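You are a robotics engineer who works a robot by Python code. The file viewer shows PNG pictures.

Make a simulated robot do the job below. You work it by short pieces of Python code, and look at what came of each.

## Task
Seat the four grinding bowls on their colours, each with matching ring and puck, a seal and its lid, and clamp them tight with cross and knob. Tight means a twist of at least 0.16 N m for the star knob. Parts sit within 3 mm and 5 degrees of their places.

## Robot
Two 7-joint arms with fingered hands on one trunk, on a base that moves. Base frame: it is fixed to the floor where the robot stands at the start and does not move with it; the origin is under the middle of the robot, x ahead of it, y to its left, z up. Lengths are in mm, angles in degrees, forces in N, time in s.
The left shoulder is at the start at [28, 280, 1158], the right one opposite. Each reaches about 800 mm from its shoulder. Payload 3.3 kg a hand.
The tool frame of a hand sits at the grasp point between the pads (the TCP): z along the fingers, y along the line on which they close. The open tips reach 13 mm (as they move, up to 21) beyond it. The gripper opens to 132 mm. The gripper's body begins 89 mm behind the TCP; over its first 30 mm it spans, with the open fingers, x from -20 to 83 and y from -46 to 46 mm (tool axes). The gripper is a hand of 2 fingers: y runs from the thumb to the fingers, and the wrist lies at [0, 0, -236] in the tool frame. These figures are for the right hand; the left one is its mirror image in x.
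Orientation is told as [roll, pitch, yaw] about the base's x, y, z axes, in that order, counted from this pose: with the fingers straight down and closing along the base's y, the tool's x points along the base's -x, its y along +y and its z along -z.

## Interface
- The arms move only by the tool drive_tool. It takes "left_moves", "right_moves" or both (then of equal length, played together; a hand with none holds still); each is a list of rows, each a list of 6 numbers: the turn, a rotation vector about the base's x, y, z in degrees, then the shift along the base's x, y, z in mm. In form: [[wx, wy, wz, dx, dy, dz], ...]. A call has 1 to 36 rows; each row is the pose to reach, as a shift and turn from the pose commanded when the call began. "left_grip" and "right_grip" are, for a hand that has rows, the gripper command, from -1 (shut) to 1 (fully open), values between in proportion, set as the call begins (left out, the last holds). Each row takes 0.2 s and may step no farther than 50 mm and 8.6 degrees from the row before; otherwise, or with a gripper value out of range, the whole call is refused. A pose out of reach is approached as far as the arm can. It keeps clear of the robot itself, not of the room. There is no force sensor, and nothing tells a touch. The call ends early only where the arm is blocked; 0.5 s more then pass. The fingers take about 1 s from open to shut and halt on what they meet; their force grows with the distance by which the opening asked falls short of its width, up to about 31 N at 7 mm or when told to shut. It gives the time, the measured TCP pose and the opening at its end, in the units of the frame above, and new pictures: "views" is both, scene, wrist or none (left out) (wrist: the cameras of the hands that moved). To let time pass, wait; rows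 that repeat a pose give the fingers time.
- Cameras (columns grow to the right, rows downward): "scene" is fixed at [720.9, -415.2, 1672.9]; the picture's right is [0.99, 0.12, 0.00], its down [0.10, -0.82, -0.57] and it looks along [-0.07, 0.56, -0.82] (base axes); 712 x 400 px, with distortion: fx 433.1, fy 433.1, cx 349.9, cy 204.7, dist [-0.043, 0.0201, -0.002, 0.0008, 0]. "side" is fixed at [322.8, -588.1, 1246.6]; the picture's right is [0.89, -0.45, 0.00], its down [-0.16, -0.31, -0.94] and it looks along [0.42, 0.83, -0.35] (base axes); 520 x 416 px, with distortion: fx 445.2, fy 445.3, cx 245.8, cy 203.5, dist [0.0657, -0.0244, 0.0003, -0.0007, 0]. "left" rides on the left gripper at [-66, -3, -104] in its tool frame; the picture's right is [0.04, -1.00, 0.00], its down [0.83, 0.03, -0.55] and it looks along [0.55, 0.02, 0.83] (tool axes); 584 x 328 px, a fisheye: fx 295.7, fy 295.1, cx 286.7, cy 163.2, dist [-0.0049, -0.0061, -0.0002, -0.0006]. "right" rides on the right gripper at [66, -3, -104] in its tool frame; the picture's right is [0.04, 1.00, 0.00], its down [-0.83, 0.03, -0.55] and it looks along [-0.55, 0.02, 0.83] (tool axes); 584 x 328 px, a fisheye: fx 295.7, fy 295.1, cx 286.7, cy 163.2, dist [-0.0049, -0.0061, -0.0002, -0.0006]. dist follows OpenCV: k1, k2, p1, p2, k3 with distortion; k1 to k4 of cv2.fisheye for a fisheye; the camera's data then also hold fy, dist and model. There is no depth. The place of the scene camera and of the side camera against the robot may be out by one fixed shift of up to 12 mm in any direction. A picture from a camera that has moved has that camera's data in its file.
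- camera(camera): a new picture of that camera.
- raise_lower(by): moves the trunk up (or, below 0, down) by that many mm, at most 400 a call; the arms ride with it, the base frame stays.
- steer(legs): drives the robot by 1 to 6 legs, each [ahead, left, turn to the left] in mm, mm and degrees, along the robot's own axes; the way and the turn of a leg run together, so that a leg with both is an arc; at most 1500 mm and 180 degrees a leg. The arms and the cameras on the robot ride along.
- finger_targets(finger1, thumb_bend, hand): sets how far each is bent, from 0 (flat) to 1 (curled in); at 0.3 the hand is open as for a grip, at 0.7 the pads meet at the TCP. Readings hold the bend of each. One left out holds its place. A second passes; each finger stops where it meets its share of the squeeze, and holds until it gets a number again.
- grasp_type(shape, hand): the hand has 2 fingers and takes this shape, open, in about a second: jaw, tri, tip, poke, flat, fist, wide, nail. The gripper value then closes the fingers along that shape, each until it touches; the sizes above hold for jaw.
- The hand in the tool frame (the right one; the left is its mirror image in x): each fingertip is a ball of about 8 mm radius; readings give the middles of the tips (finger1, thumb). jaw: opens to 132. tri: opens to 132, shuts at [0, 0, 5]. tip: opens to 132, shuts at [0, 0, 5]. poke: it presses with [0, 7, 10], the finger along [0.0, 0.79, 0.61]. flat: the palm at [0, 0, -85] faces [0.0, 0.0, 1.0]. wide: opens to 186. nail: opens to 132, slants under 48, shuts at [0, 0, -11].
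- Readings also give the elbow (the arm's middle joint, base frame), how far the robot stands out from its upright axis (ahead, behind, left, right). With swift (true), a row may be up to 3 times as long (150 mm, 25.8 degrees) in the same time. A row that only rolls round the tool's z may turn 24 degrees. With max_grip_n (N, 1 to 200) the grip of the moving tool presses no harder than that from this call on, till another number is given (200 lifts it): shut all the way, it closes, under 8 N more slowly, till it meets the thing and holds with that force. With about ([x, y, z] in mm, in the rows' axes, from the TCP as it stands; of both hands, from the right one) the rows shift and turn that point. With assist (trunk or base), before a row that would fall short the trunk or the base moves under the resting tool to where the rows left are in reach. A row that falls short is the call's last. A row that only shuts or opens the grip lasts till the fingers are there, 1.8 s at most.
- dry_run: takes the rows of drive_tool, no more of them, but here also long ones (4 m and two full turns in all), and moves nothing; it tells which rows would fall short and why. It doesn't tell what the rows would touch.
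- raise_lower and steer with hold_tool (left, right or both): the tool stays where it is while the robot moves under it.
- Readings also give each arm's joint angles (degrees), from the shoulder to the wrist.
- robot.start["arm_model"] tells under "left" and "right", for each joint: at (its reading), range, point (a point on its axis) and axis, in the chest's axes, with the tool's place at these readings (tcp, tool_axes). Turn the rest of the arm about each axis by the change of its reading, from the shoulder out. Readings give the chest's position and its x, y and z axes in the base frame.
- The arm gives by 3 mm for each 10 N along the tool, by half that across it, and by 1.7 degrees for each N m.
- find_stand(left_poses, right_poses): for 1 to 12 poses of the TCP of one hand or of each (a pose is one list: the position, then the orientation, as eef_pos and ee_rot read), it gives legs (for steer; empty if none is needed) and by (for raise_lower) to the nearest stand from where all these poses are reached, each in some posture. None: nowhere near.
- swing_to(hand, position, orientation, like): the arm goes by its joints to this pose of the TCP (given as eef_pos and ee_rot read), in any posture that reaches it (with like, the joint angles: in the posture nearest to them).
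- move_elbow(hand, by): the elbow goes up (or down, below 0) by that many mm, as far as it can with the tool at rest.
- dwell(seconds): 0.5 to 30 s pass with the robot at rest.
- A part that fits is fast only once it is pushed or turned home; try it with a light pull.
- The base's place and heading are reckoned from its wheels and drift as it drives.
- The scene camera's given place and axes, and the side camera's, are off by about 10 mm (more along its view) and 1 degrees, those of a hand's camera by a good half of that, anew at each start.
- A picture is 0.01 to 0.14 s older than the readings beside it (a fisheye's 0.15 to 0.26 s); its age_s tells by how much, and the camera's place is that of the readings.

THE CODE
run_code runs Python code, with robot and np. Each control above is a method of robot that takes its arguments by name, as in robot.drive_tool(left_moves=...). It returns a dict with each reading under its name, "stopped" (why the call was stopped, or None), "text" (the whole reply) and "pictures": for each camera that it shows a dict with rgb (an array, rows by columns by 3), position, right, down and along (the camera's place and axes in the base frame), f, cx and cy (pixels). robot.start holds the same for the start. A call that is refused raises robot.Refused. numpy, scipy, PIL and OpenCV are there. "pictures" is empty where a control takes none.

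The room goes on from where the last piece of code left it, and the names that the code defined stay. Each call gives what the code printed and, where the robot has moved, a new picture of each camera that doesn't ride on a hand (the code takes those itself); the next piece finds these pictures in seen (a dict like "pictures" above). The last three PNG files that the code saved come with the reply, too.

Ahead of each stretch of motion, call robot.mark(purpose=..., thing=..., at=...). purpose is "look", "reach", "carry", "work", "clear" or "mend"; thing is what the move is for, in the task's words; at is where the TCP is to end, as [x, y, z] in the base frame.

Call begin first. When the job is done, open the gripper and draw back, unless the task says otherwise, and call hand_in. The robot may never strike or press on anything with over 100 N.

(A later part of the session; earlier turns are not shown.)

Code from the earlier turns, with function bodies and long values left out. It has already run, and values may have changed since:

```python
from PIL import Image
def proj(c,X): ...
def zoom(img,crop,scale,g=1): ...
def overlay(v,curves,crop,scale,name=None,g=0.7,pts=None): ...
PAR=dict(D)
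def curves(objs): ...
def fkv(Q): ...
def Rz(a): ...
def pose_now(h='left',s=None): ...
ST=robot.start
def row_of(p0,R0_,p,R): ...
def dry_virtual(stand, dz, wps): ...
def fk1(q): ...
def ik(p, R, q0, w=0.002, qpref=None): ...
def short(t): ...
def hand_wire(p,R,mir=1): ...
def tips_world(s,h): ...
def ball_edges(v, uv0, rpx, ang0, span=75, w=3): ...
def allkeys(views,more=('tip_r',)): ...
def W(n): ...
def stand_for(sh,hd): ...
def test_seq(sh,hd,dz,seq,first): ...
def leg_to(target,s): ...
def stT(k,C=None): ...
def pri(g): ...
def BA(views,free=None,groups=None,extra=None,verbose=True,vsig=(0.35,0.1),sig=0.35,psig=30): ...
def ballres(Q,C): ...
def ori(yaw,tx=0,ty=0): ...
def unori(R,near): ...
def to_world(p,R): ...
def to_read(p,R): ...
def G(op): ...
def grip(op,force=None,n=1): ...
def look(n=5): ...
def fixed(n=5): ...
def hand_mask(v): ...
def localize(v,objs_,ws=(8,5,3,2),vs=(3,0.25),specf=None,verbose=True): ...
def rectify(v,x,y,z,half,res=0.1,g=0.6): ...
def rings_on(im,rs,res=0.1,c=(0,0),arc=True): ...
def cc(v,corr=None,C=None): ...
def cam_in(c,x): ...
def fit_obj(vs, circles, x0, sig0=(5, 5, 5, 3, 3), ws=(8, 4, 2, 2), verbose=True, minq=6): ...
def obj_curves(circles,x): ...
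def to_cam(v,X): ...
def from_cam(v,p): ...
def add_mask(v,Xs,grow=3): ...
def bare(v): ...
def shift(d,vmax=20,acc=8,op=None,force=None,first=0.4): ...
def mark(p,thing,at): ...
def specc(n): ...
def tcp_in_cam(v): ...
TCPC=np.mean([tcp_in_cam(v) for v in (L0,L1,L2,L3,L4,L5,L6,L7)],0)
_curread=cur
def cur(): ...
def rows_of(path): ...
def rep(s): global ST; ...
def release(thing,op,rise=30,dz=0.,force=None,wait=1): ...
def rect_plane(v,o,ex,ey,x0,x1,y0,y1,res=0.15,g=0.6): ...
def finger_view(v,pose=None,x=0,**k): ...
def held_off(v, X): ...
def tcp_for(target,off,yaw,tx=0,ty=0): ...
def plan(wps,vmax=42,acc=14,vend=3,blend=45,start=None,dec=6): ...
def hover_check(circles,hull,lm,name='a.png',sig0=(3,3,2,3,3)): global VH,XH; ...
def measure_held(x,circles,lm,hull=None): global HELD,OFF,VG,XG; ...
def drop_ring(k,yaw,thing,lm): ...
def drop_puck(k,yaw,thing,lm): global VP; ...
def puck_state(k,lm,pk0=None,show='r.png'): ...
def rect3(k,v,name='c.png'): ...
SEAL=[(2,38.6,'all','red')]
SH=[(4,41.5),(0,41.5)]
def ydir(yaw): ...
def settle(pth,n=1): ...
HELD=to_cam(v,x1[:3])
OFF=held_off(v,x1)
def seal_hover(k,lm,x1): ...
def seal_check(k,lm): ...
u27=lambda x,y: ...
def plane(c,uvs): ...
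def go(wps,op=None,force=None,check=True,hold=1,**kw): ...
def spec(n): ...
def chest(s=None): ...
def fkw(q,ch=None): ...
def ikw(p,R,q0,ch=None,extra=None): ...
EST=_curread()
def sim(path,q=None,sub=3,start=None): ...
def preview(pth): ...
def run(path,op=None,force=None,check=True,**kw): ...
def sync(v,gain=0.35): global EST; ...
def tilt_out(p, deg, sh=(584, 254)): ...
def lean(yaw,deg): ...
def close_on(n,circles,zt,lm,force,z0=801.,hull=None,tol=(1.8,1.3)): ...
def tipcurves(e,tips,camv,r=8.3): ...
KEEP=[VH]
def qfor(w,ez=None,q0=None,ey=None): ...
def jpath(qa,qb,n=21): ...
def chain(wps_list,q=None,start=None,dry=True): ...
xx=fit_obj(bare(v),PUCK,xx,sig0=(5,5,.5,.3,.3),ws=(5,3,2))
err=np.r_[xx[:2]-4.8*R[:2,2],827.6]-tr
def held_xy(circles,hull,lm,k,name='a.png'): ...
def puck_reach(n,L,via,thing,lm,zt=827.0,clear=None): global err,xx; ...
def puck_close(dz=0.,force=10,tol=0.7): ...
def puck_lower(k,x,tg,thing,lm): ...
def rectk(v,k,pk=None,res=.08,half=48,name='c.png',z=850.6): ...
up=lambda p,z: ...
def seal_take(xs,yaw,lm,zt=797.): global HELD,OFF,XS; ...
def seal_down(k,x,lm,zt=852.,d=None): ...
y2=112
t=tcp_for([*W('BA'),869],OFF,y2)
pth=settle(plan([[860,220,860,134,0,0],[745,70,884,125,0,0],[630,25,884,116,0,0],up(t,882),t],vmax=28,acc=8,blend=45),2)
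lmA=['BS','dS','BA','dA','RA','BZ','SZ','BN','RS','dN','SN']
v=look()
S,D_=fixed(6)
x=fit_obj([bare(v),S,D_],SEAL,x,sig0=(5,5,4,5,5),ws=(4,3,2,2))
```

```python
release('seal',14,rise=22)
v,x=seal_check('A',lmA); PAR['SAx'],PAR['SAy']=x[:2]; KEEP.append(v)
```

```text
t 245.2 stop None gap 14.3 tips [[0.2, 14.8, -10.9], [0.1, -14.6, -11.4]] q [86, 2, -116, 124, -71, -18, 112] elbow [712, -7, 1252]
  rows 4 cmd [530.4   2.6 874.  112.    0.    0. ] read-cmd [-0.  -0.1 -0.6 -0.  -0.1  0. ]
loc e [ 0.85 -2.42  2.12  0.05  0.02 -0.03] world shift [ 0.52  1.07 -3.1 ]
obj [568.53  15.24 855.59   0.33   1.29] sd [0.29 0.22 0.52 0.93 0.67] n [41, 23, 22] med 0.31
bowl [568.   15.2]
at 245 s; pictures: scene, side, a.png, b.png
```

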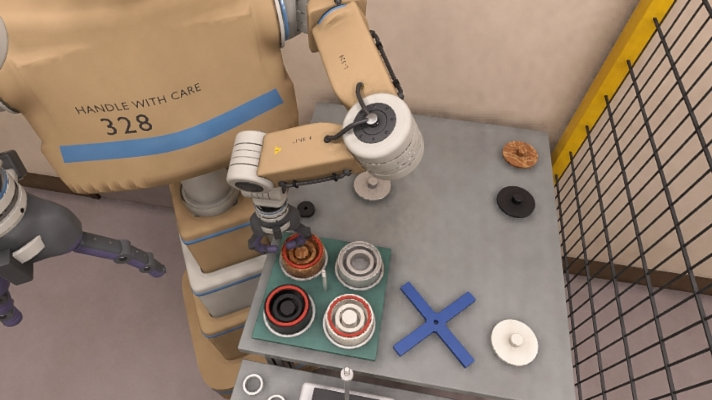

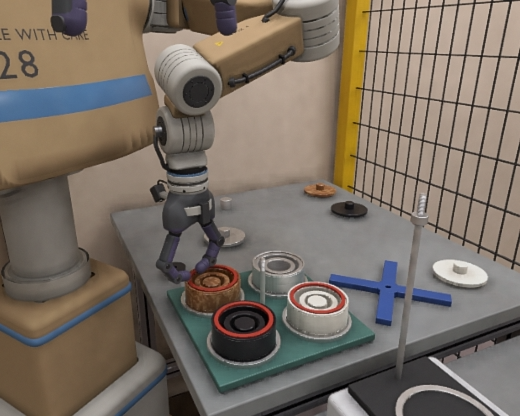

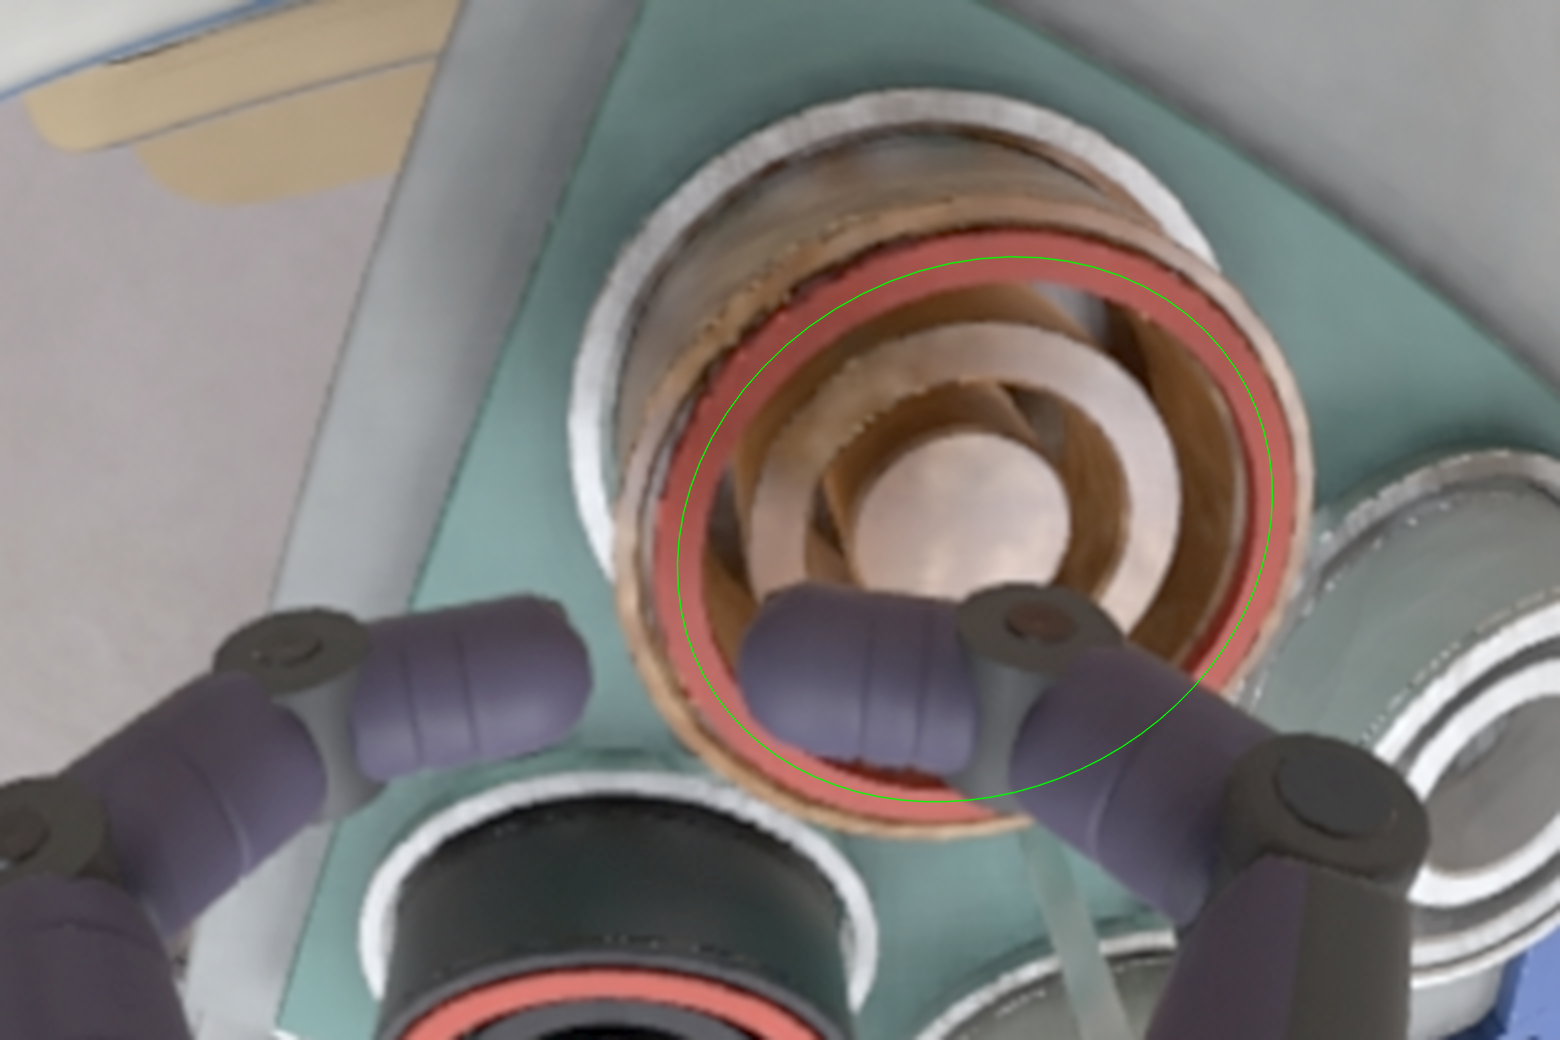

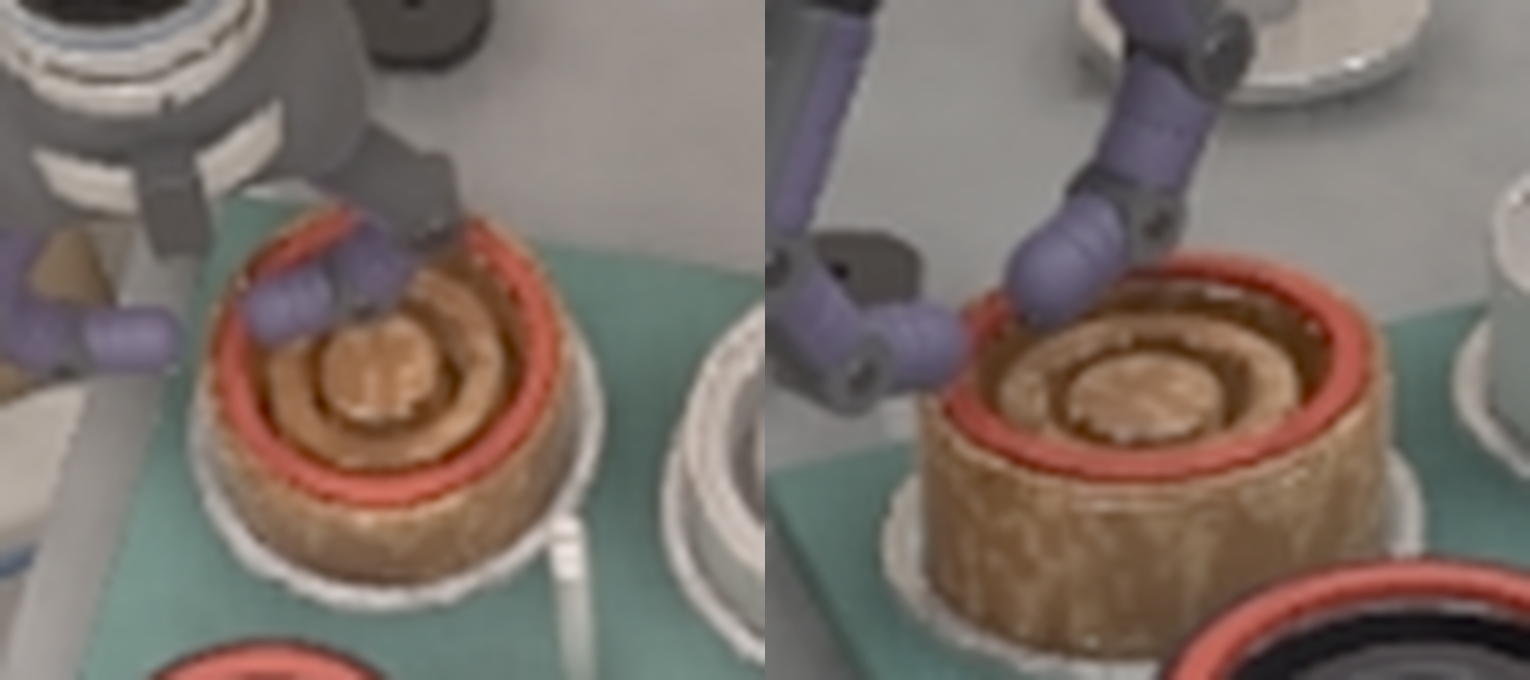

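```python
LID=[(11,45.5,'far','edge'),(26.4,11,'all','edge')]; LH=[(11,46),(0,46),(26.4,11)]
c=cur(); L=[125,0,0]; t=np.r_[W('lN'),826.3,L]
mark('reach','nitride lid',t)
go([up(c+[4,2,0,0,0,0],893),[575,25,897,114,0,0]],hold=0,blend=15,vmax=30,dec=12)
s=robot.grasp_type(shape='jaw',hand='left'); rep(s)
def lid_reach(n,L,via,lm,zt=826.3):
    global xx,err
    R=ori(*L); t=np.r_[W(n)-4.8*R[:2,2],zt,L]
    pth=settle(plan(via+[up(t,858),t],blend=35),2); o=preview(pth); run(pth,op=44,force=25)
    v=look(); xx=np.r_[W(n),801,0,0]; localize(v,lm+[n],ws=(8,5,3,2)); tr=sync(v)
    xx=fit_obj(v,LID,xx,sig0=(5,5,.5,.3,.3),ws=(5,3,2)); err=np.r_[xx[:2]-4.8*R[:2,2],zt]-tr; print(tr.round(1), err.round(1), (R.T@np.r_[err[:2],0]).round(1))
    overlay(v,curves(lm)+obj_curves(LID,xx),(0,0,584,328),2.7,'a.png')
lm=['lA','lZ','pS']
lid_reach('lN',L,[[720,70,895,118,0,0]],lm)
S,D_=fixed(8); fit_obj([S,D_],SEAL,[*W('BA'),855,0,0],sig0=(5,5,4,5,5),ws=(4,3,2,2)); fit_obj([S,D_],SEAL,[*W('BN'),855,0,0],sig0=(5,5,4,5,5),ws=(4,3,2,2)); fit_obj([S,D_],SEAL,[*W('BZ'),855,0,0],sig0=(5,5,4,5,5),ws=(4,3,2,2))
Image.fromarray(np.hstack([zoom(S['rgb'],(250,225,400,360),5,.8),zoom(D_['rgb'],(175,240,360,375),5,.8)])).save('b.png')
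```

```text
t 246.6 stop None gap 14.3 tips [[0.2, 14.8, -10.9], [0.1, -14.6, -11.4]] q [92, 12, -116, 134, -70, -17, 113] elbow [760, 18, 1273]
  rows 5 cmd [575.  25. 897. 114.   0.   0.] read-cmd [-1.7  0.  -1.3 -0.3 -0.   0.1]
t 247.5 stop None gap 123.2 tips [[-0.2, 70.2, 5.7], [0.2, -72.8, 4.4]] q [92, 12, -116, 134, -70, -17, 113] elbow [760, 18, 1273]
elbow y max 348.0 end q [83, 71, -133, 55, -44, 24, -1] elbow [ 870.  295. 1249.] err 0.0 | ok
t 252.3 stop None gap 44.5 tips [[-0.1, 29.6, 5.8], [-0.1, -29.8, 4.3]] q [78, 73, -124, 55, -48, 21, -4] elbow [869, 300, 1243]
  rows 20 cmd [1045.2  243.5  826.3  125.     0.     0. ] read-cmd [-0.1 -1.  -1.6 -0.3 -0.3 -0.1]
loc e [-0.38  0.48 -0.71  0.03 -0.1   0.04] world shift [-0.32 -0.2   0.85]
cam-est [-0.8 -0.4  0.6] read-est [-0.1 -1.  -1.6]
obj [1045.16  243.56  800.97    0.06    0.04] sd [0.23 0.28 0.42 0.24 0.26] n [15, 45] med 0.11
[1044.4  243.2  824.7] [0.8 0.4 1.6] [ 0.1 -0.8  0. ]
obj [568.32  15.95 854.01  -1.83   0.71] sd [0.65 1.   0.96 1.28 1.18] n [20, 28] med 0.15
obj [ 562.51 -108.71  854.74   -0.3     0.41] sd [0.38 0.6  0.6  0.72 0.89] n [39, 45] med 0.09
obj [ 686.47 -112.45  854.45   -0.43    0.53] sd [0.43 0.55 0.59 0.77 0.9 ] n [40, 41] med 0.06
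at 252 s; pictures: scene, side, a.png, b.png
```

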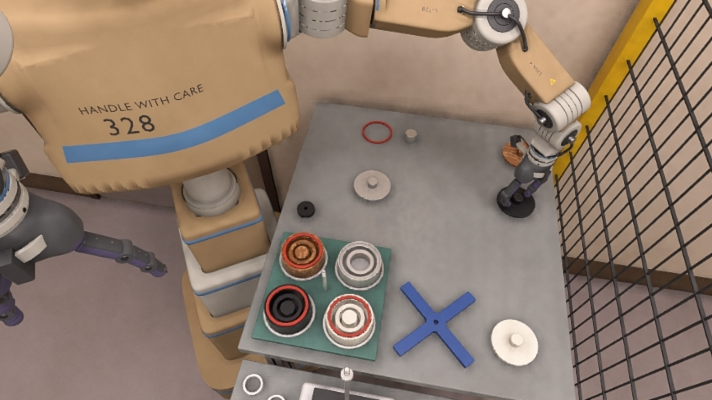

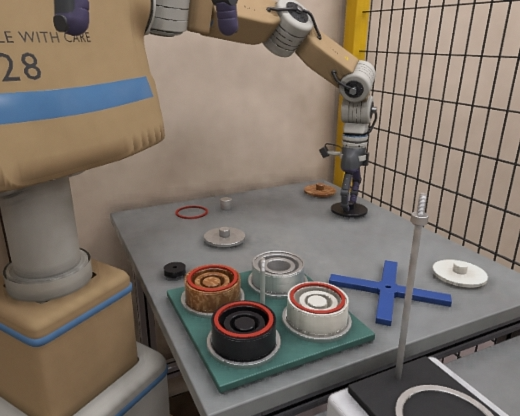

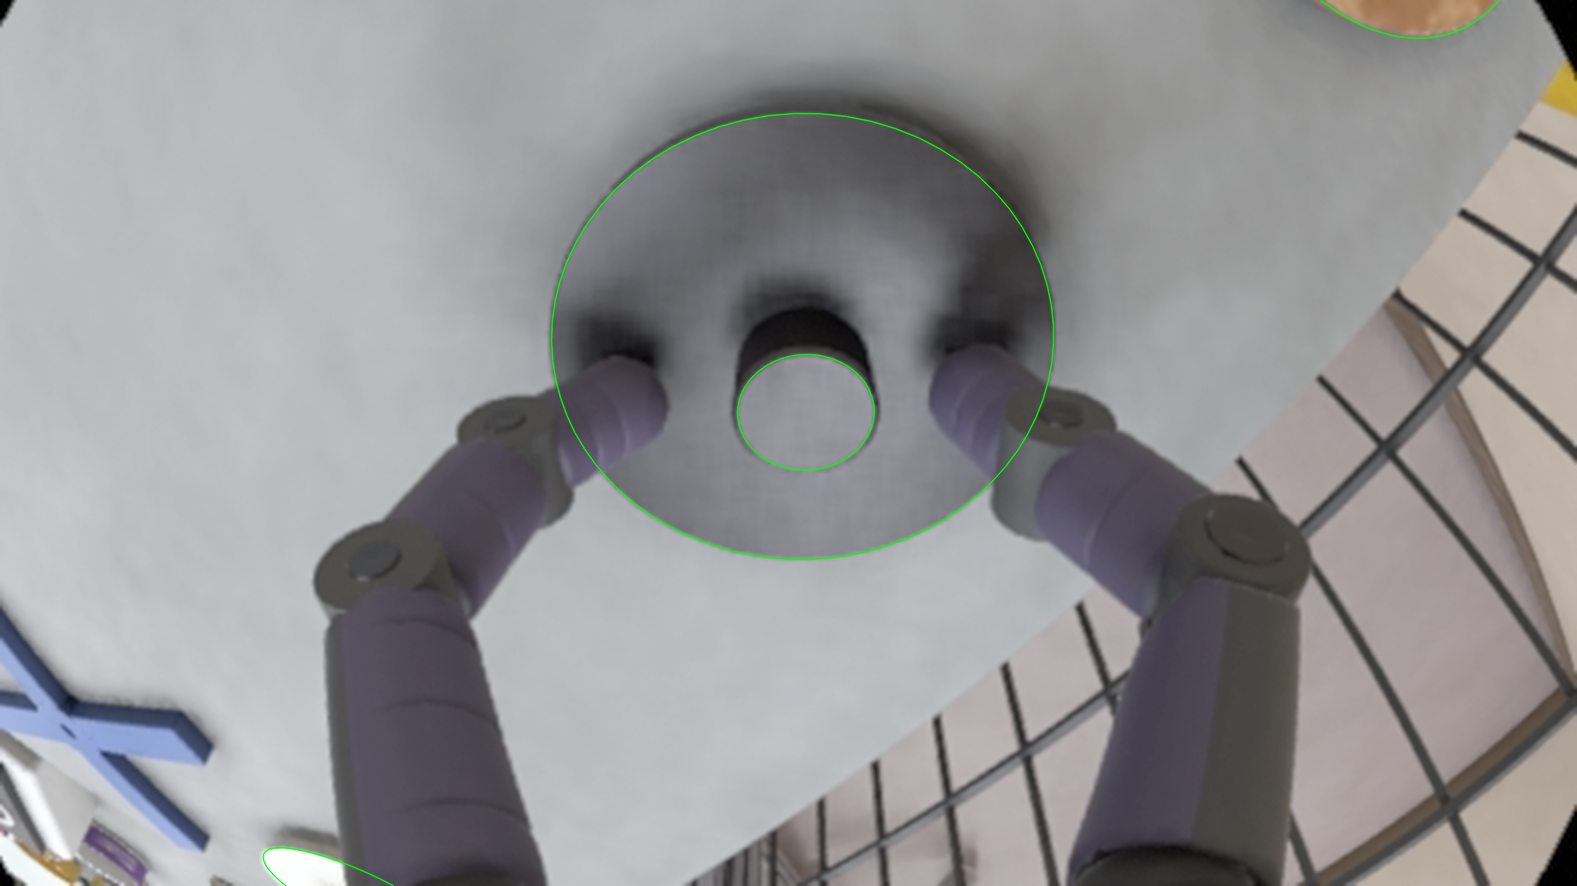

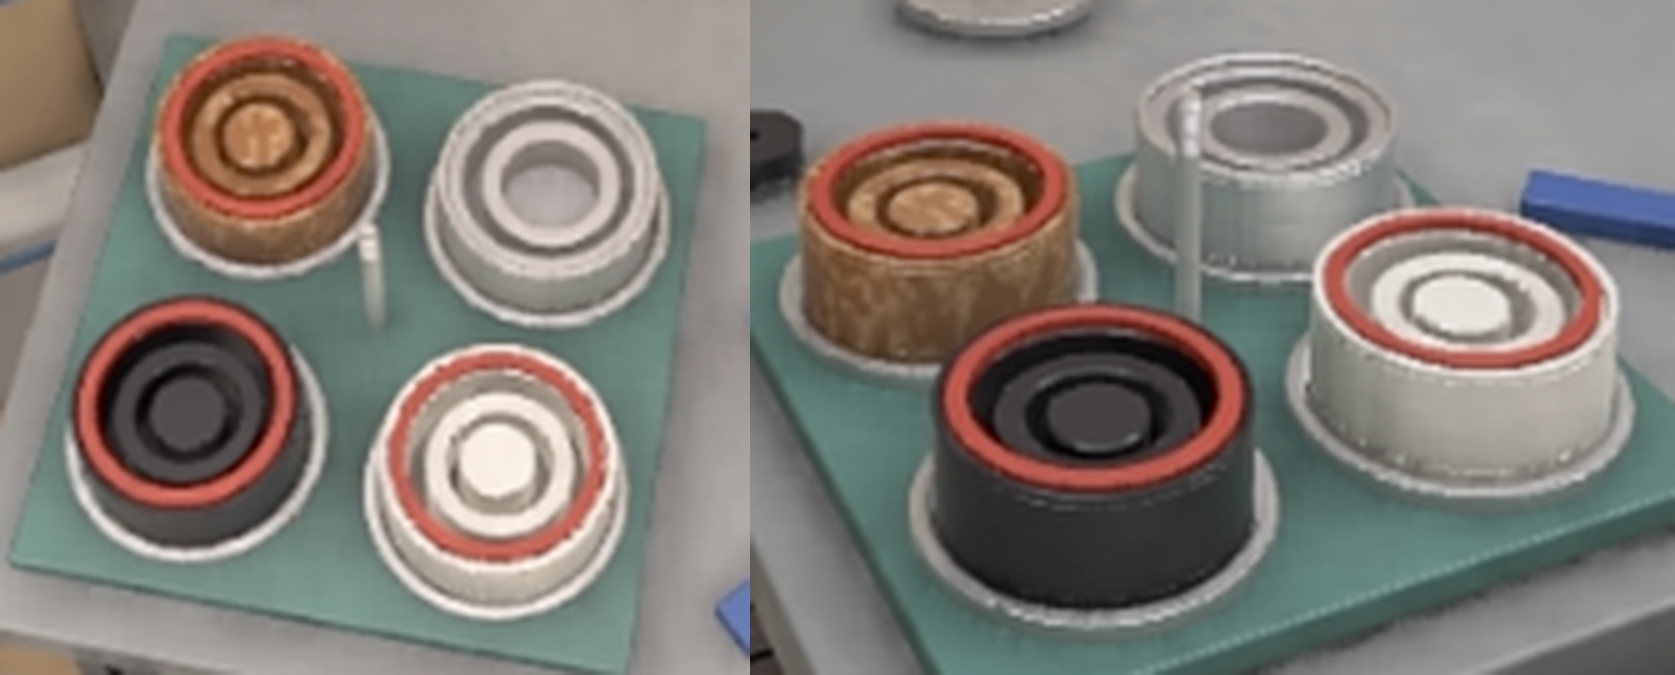

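```python
def lid_close(n,lm,force=25,tol=0.7,dz=0.):
    global HELD,OFF,VG,XG
    R=ori(*EST[3:]); et=R.T@np.r_[err[:2],0]
    if abs(et[0])>tol or abs(et[1])>2.5 or dz:
        c=cur(); c[:2]+=0.7*err[:2]; c[2]+=dz; run(np.array([c]),check=False)
    grip(0,force=force)
    v=look(); localize(v,lm+[n],ws=(6,4,2,2)); x=fit_obj(v,LID,xx,sig0=(5,5,.5,.3,.3),ws=(5,3,2,2)); HELD=to_cam(v,x[:3]); OFF=held_off(v,x); VG,XG=v,x
    ball=from_cam(v,TCPC)+R@np.mean(ST['left_fingertips'],0); print('OFF',OFF.round(2),'ball mid - lid',(ball-x[:3]).round(2),'along tool x',((R[:2,0]/np.linalg.norm(R[:2,0]))@(ball-x[:3])[:2]).round(2))
    overlay(v,curves(lm)+obj_curves(LID,x),(100,0,484,260),3,'g.png')
lid_close('lN',lm)
```

```text
t 254.4 stop None gap 19.9 tips [[0.0, 15.4, 5.2], [-0.4, -20.6, 4.5]] q [78, 73, -124, 55, -48, 21, -4] elbow [869, 300, 1243]
loc e [-1.56  1.23 -0.45  0.03 -0.06  0.03] world shift [-0.91 -1.49  1.06]
obj [1045.18  243.59  800.96    0.11    0.06] sd [0.31 0.29 0.44 0.26 0.27] n [10, 23] med 0.16
OFF [-0.66 -1.9  25.88] ball mid - lid [ 0.83  0.03 21.03] along tool x 0.46
at 254 s; pictures: scene, side, g.png
```

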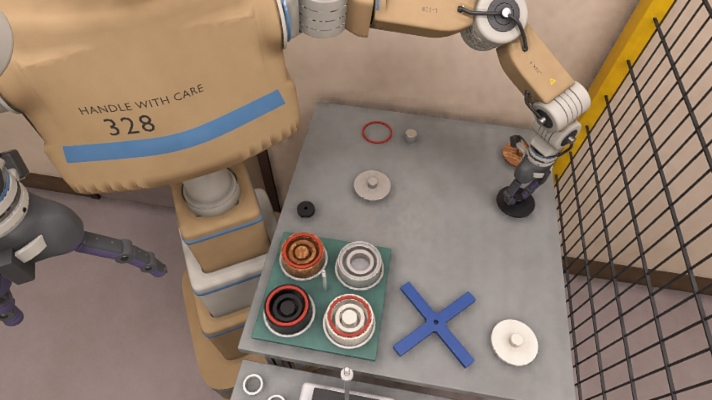

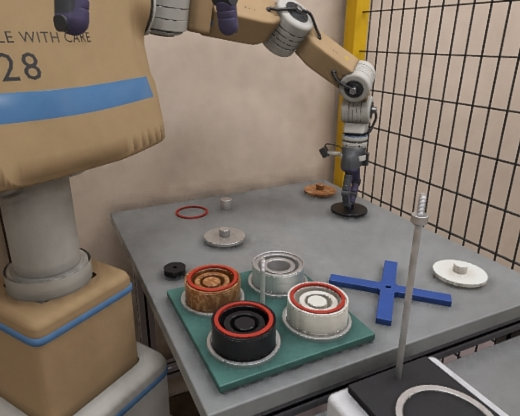

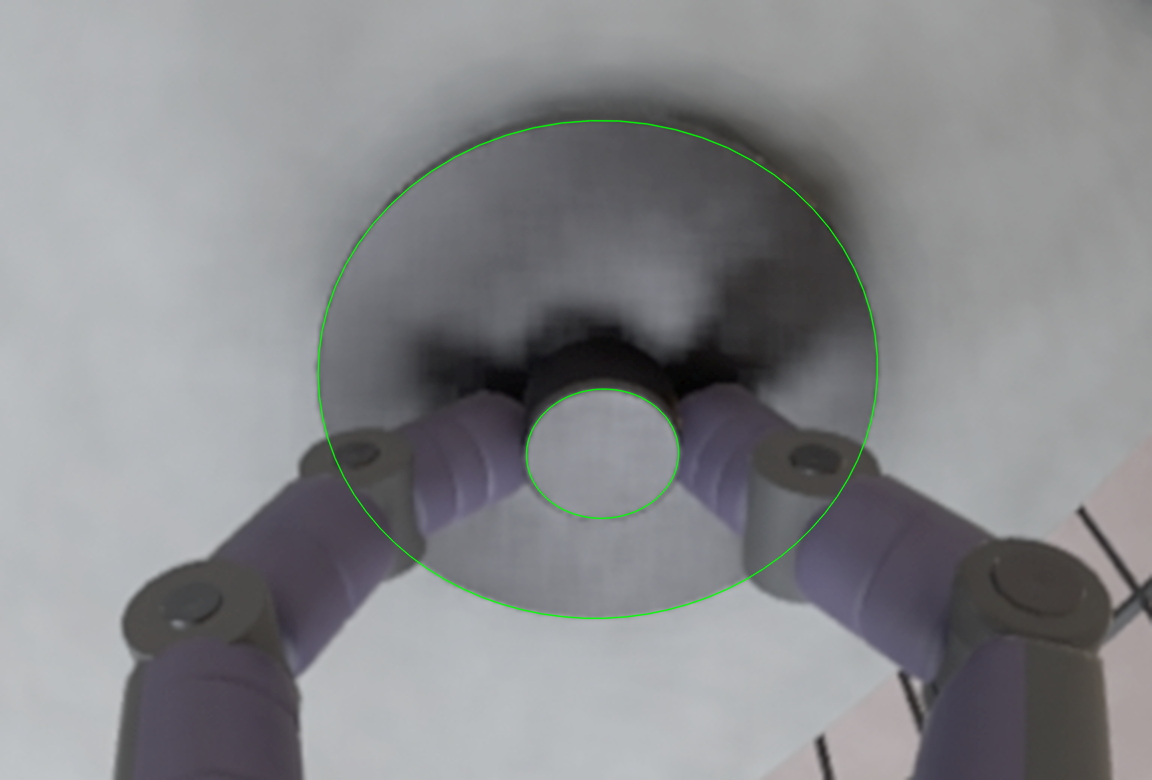

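```python
def lid_hover(k,lm,name='a.png'):
    global VH,XH
    v=look(); x=np.r_[from_cam(v,HELD),0,0]; add_mask(v,obj_curves(LH,x),grow=3); localize(v,lm,ws=(4,3,2,2),vs=(2.5,.25)); x=np.r_[from_cam(v,HELD),0,0]; print('pred',x.round(2),'TCP cam',from_cam(v,TCPC).round(1),'read',_curread()[:3].round(1))
    x=fit_obj(bare(v),LID,x,sig0=(3,3,2,4,4),ws=(6,4,2,2)); S,D_=fixed(6)
    xf=fit_obj([S,D_],LID,x,sig0=(3,3,3,3,3),ws=(3,2,2)); print('lid-bowl hand',(x[:2]-W('B'+k)).round(2),'fixed',(xf[:2]-W('B'+k)).round(2))
    overlay(v,curves(lm)+obj_curves(LID,x),(60,0,524,328),3.3,name); VH,XH=v,x
    ims=[]
    for u in(S,D_):
        q=proj(cc(u),[*W('B'+k),860])[0].round().astype(int); ims.append(overlay(u,obj_curves(LID,x),(q[0]-45,q[1]-45,q[0]+45,q[1]+40),8.5))
    Image.fromarray(np.hstack(ims)).save('b.png'); return x,xf
L=[125,0,0]; t=tcp_for([*W('BN'),863],OFF,*L); c=cur(); print(t)
mark('carry','nitride lid',up(t,880))
pth=settle(plan([up(c,872),[800,-90,905,*L],[690,-137,905,*L],[590,-125,903,*L],up(t,900),t],vmax=38,acc=9,blend=45),2); o=preview(pth)
print('post clearance',np.hypot(pth[:,0]-627,pth[:,1]+49).min()); run(pth)
lmN=['dN','dA','BA','SA','dZ','BZ','SZ','dS','BS']
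x,xf=lid_hover('N',lmN); KEEP.append(VH)
```

```text
[ 561.51611313 -110.62947741  888.88350725  125.            0.            0.        ]
elbow y max 324.0 end q [84, 3, -103, 95, -77, -8, 96] elbow [ 721.   -2. 1245.] err 0.0 | ok
post clearance 80.28632063465432
t 260.4 stop None gap 19.1 tips [[0.5, 14.6, 5.6], [-0.2, -19.0, 3.9]] q [88, 2, -110, 96, -71, -5, 98] elbow [714, -10, 1268]
  rows 26 cmd [ 561.5 -110.6  888.9  125.     0.     0. ] read-cmd [-1.3 -0.5 -0.5 -0.3 -0.3 -0.1]
loc e [-0.63  0.53 -0.93  0.14 -0.1   0.06] world shift [-0.57 -0.26  1.07]
pred [ 561.41 -109.52  864.39    0.      0.  ] TCP cam [ 560.2 -111.1  890.3] read [ 560.2 -111.1  888.4]
obj [ 560.86 -109.05  864.22   -0.08   -0.38] sd [0.47 1.06 1.38 1.01 0.69] n [8, 21] med 0.13
obj [ 561.26 -109.24  864.02    0.69    0.33] sd [0.57 0.93 0.95 1.07 1.24] n [15, 15, 24, 12] med 0.34
lid-bowl hand [-1.84 -0.05] fixed [-1.44 -0.24]
at 260 s; pictures: scene, side, a.png, b.png
```

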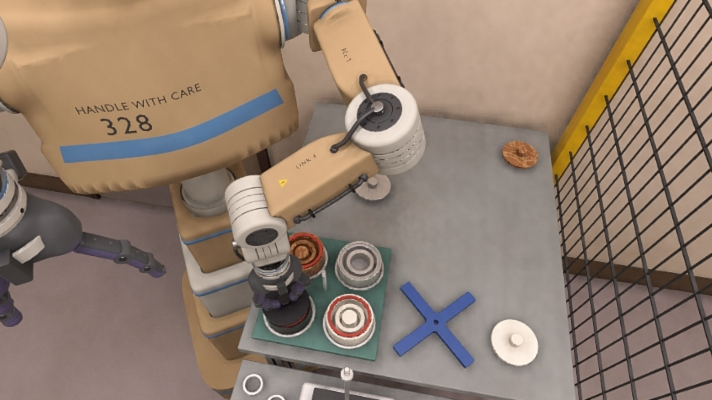

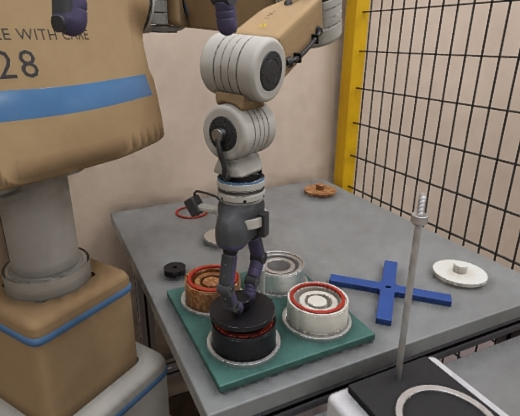

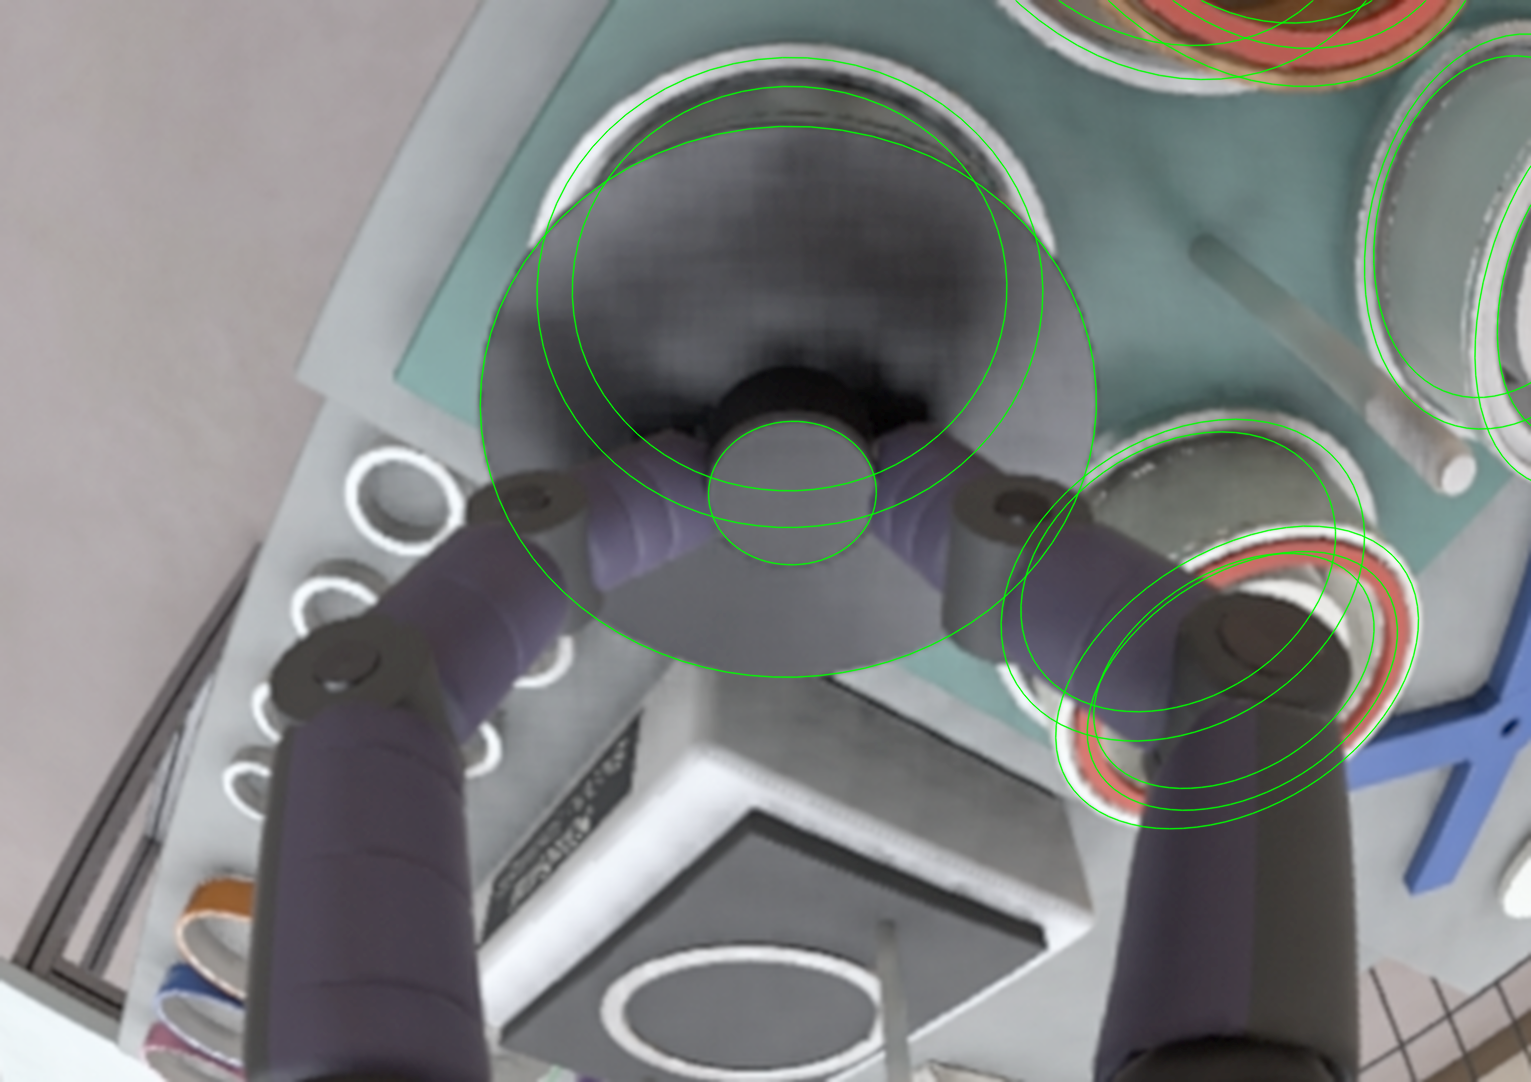

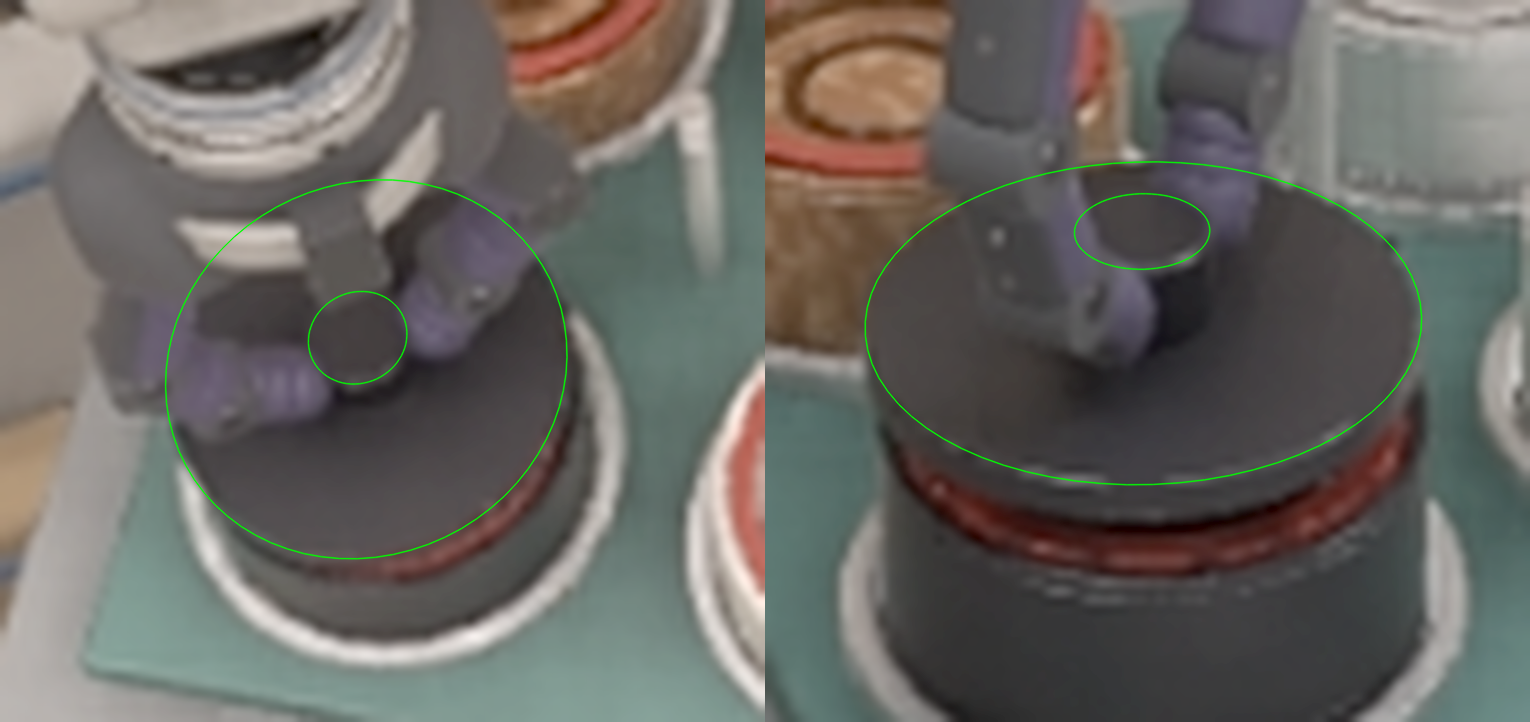

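```python
def lid_down(k,d,lm,zb=852.6):
    c=cur(); t=c.copy(); t[:2]+=d; t[2]=zb-(ori(*c[3:])@OFF)[2]
    go([up(t,c[2]-3),t],vmax=6,acc=4,blend=2,hold=2)
    return lid_hover(k,lm)
x,xf=lid_down('N',(1.45,0.15),lmN)
```

```text
t 261.5 stop None gap 19.2 tips [[0.5, 14.6, 5.6], [-0.2, -19.0, 3.9]] q [87, 2, -110, 95, -70, -6, 97] elbow [714, -6, 1258]
  rows 5 cmd [ 563.  -110.5  878.5  125.     0.     0. ] read-cmd [-0.1  0.4 -0.1  0.1 -0.2 -0.2]
loc e [-0.24 -0.17 -0.21  0.13 -0.01 -0.01] world shift [-0.34  0.08  0.08]
pred [ 564.58 -108.88  853.83    0.      0.  ] TCP cam [ 563.4 -110.5  879.7] read [ 562.8 -110.1  878.4]
obj [ 563.71 -108.43  853.96    0.      0.31] sd [0.54 0.59 0.95 0.62 0.72] n [10, 17] med 0.11
obj [ 563.64 -108.06  853.54    1.29    1.08] sd [0.59 0.94 1.   1.13 1.3 ] n [13, 15, 23, 12] med 0.26
lid-bowl hand [1.01 0.57] fixed [0.94 0.94]
at 262 s; pictures: scene, side, a.png, b.png
```

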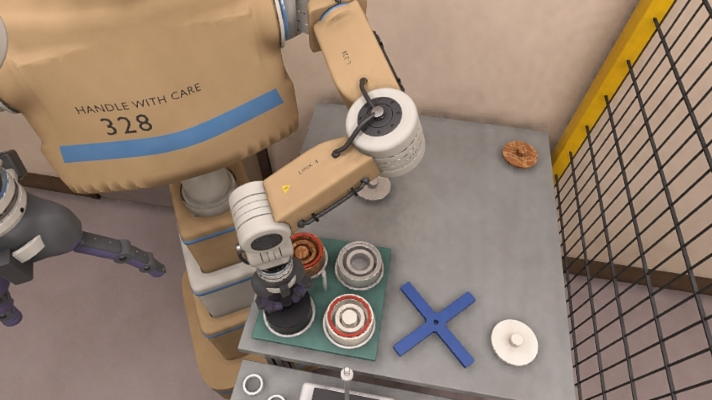

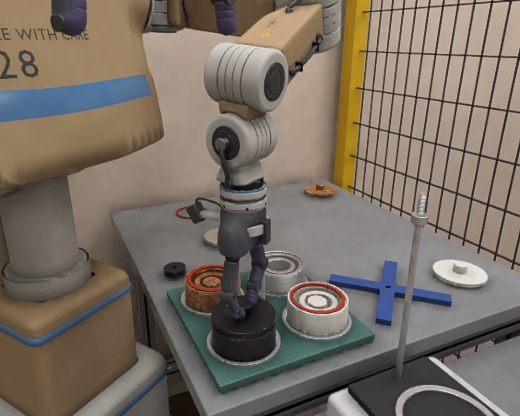

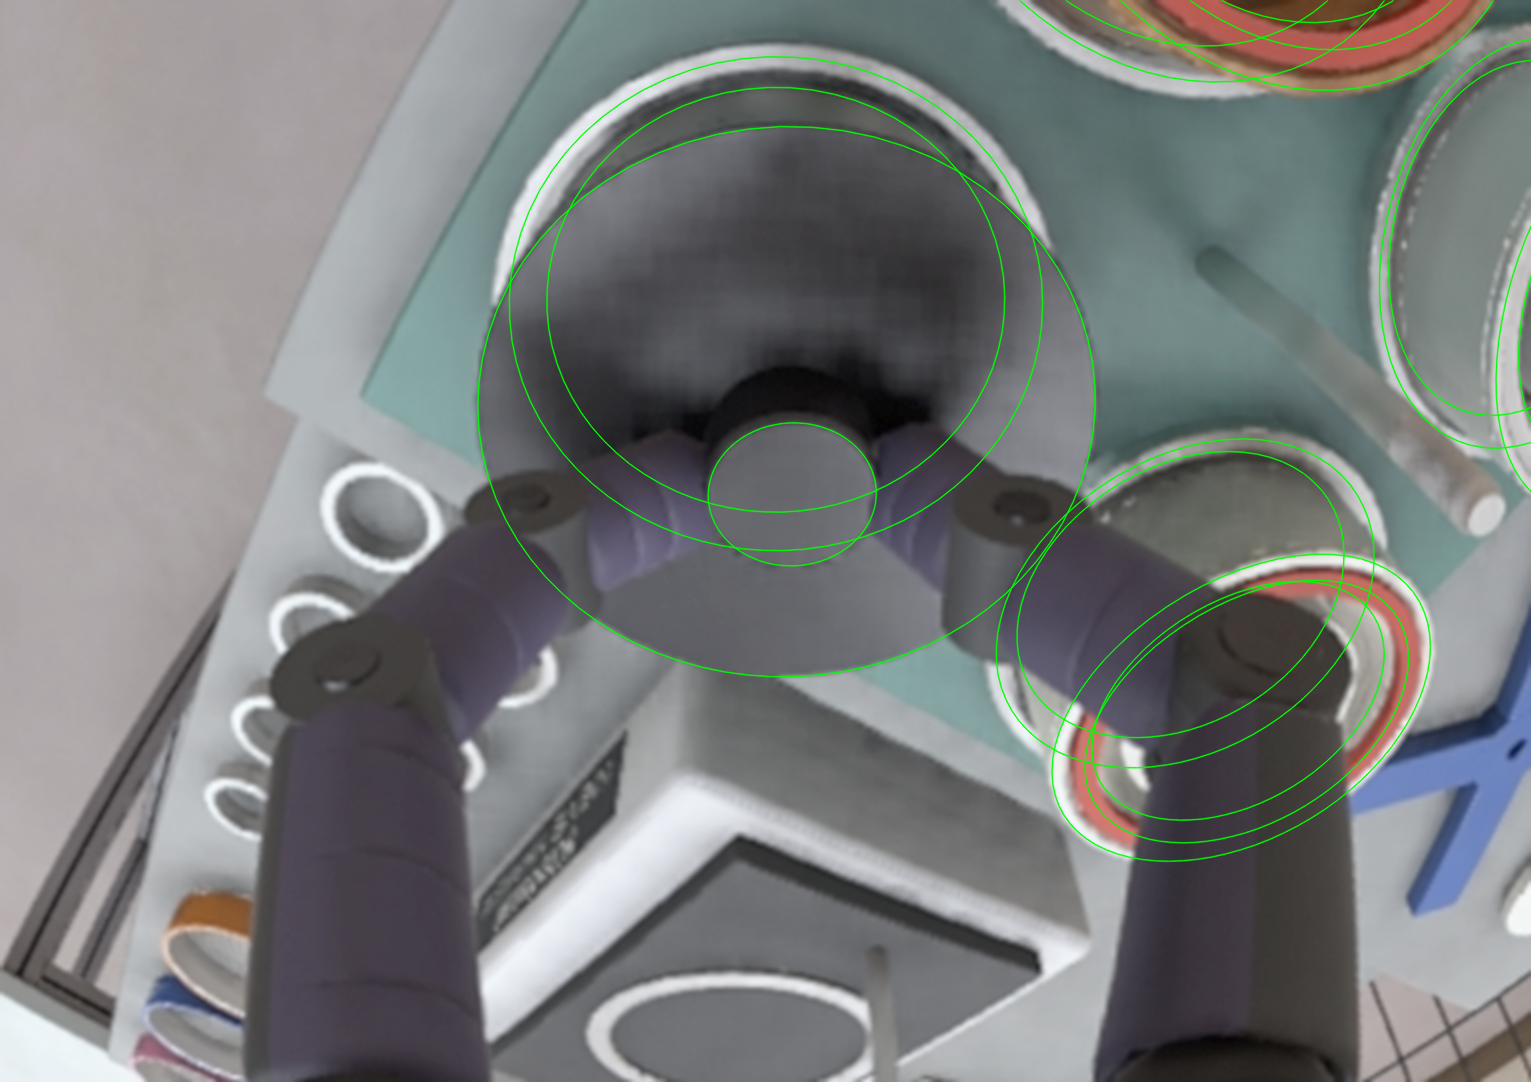

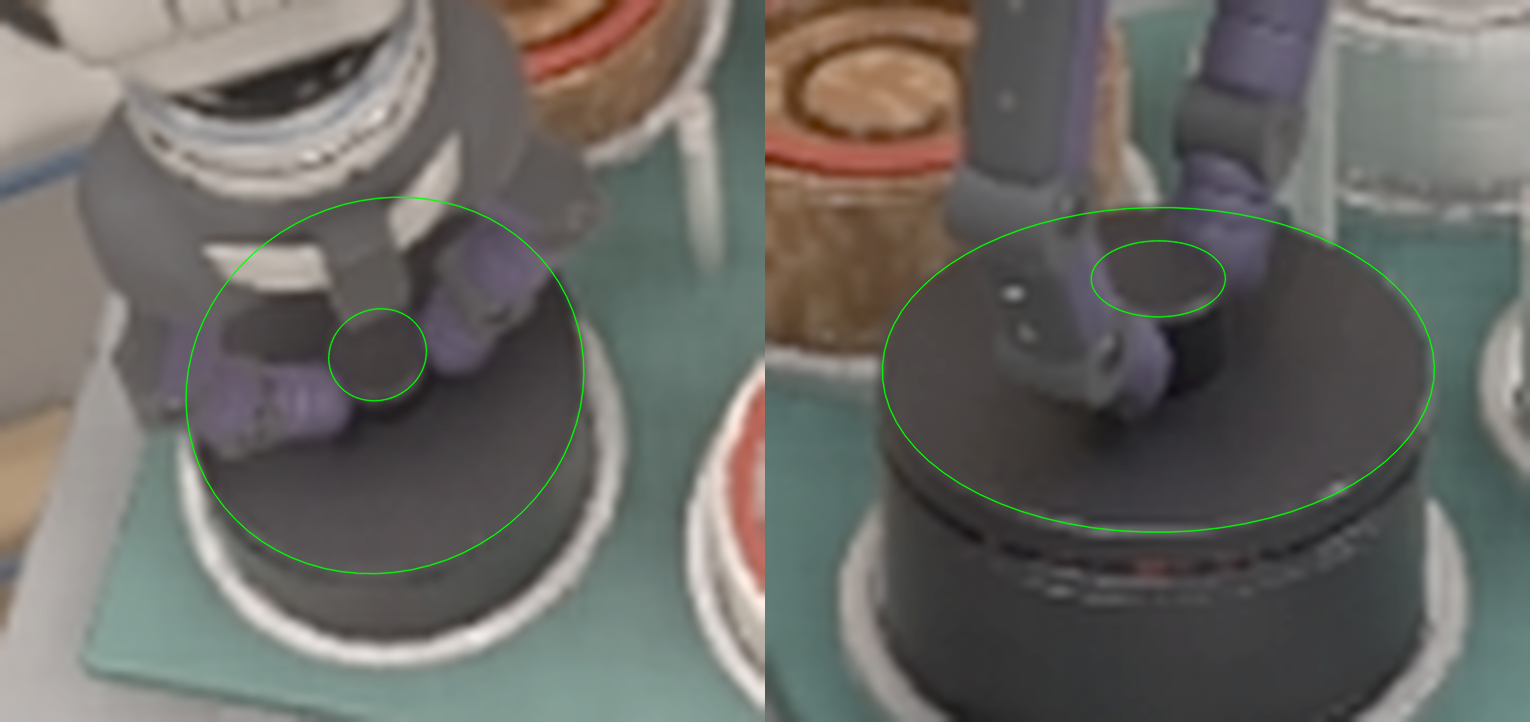

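```python
c=cur(); t=c+[-0.7,-0.45,-2.8,0,0,0]
run(np.array([c+[-0.7,-0.45,-0.6,0,0,0],c+[-0.7,-0.45,-1.8,0,0,0],t,t]),check=False)
x,xf=lid_hover('N',lmN)
```

```text
t 262.4 stop None gap 19.4 tips [[-0.1, 14.3, 3.7], [-0.2, -19.0, 3.9]] q [87, 2, -110, 95, -70, -6, 97] elbow [713, -5, 1256]
  rows 4 cmd [ 562.3 -110.9  875.7  125.     0.     0. ] read-cmd [ 0.3  0.6  2.2  0.1 -0.2 -0.2]
loc e [-0.23 -0.72 -0.17  0.15 -0.08  0.06] world shift [-0.57  0.46 -0.26]
pred [ 564.25 -108.69  853.06    0.      0.  ] TCP cam [ 563.  -110.3  878.9] read [ 562.5 -110.3  877.9]
obj [ 563.67 -108.37  853.13   -0.14    0.14] sd [0.56 0.64 1.   0.67 0.72] n [9, 16] med 0.11
obj [ 563.2  -108.3   853.55    0.95    1.08] sd [0.59 0.98 1.02 1.19 1.27] n [9, 16, 22, 13] med 0.33
lid-bowl hand [0.97 0.63] fixed [0.5 0.7]
at 262 s; pictures: scene, side, a.png, b.png
```

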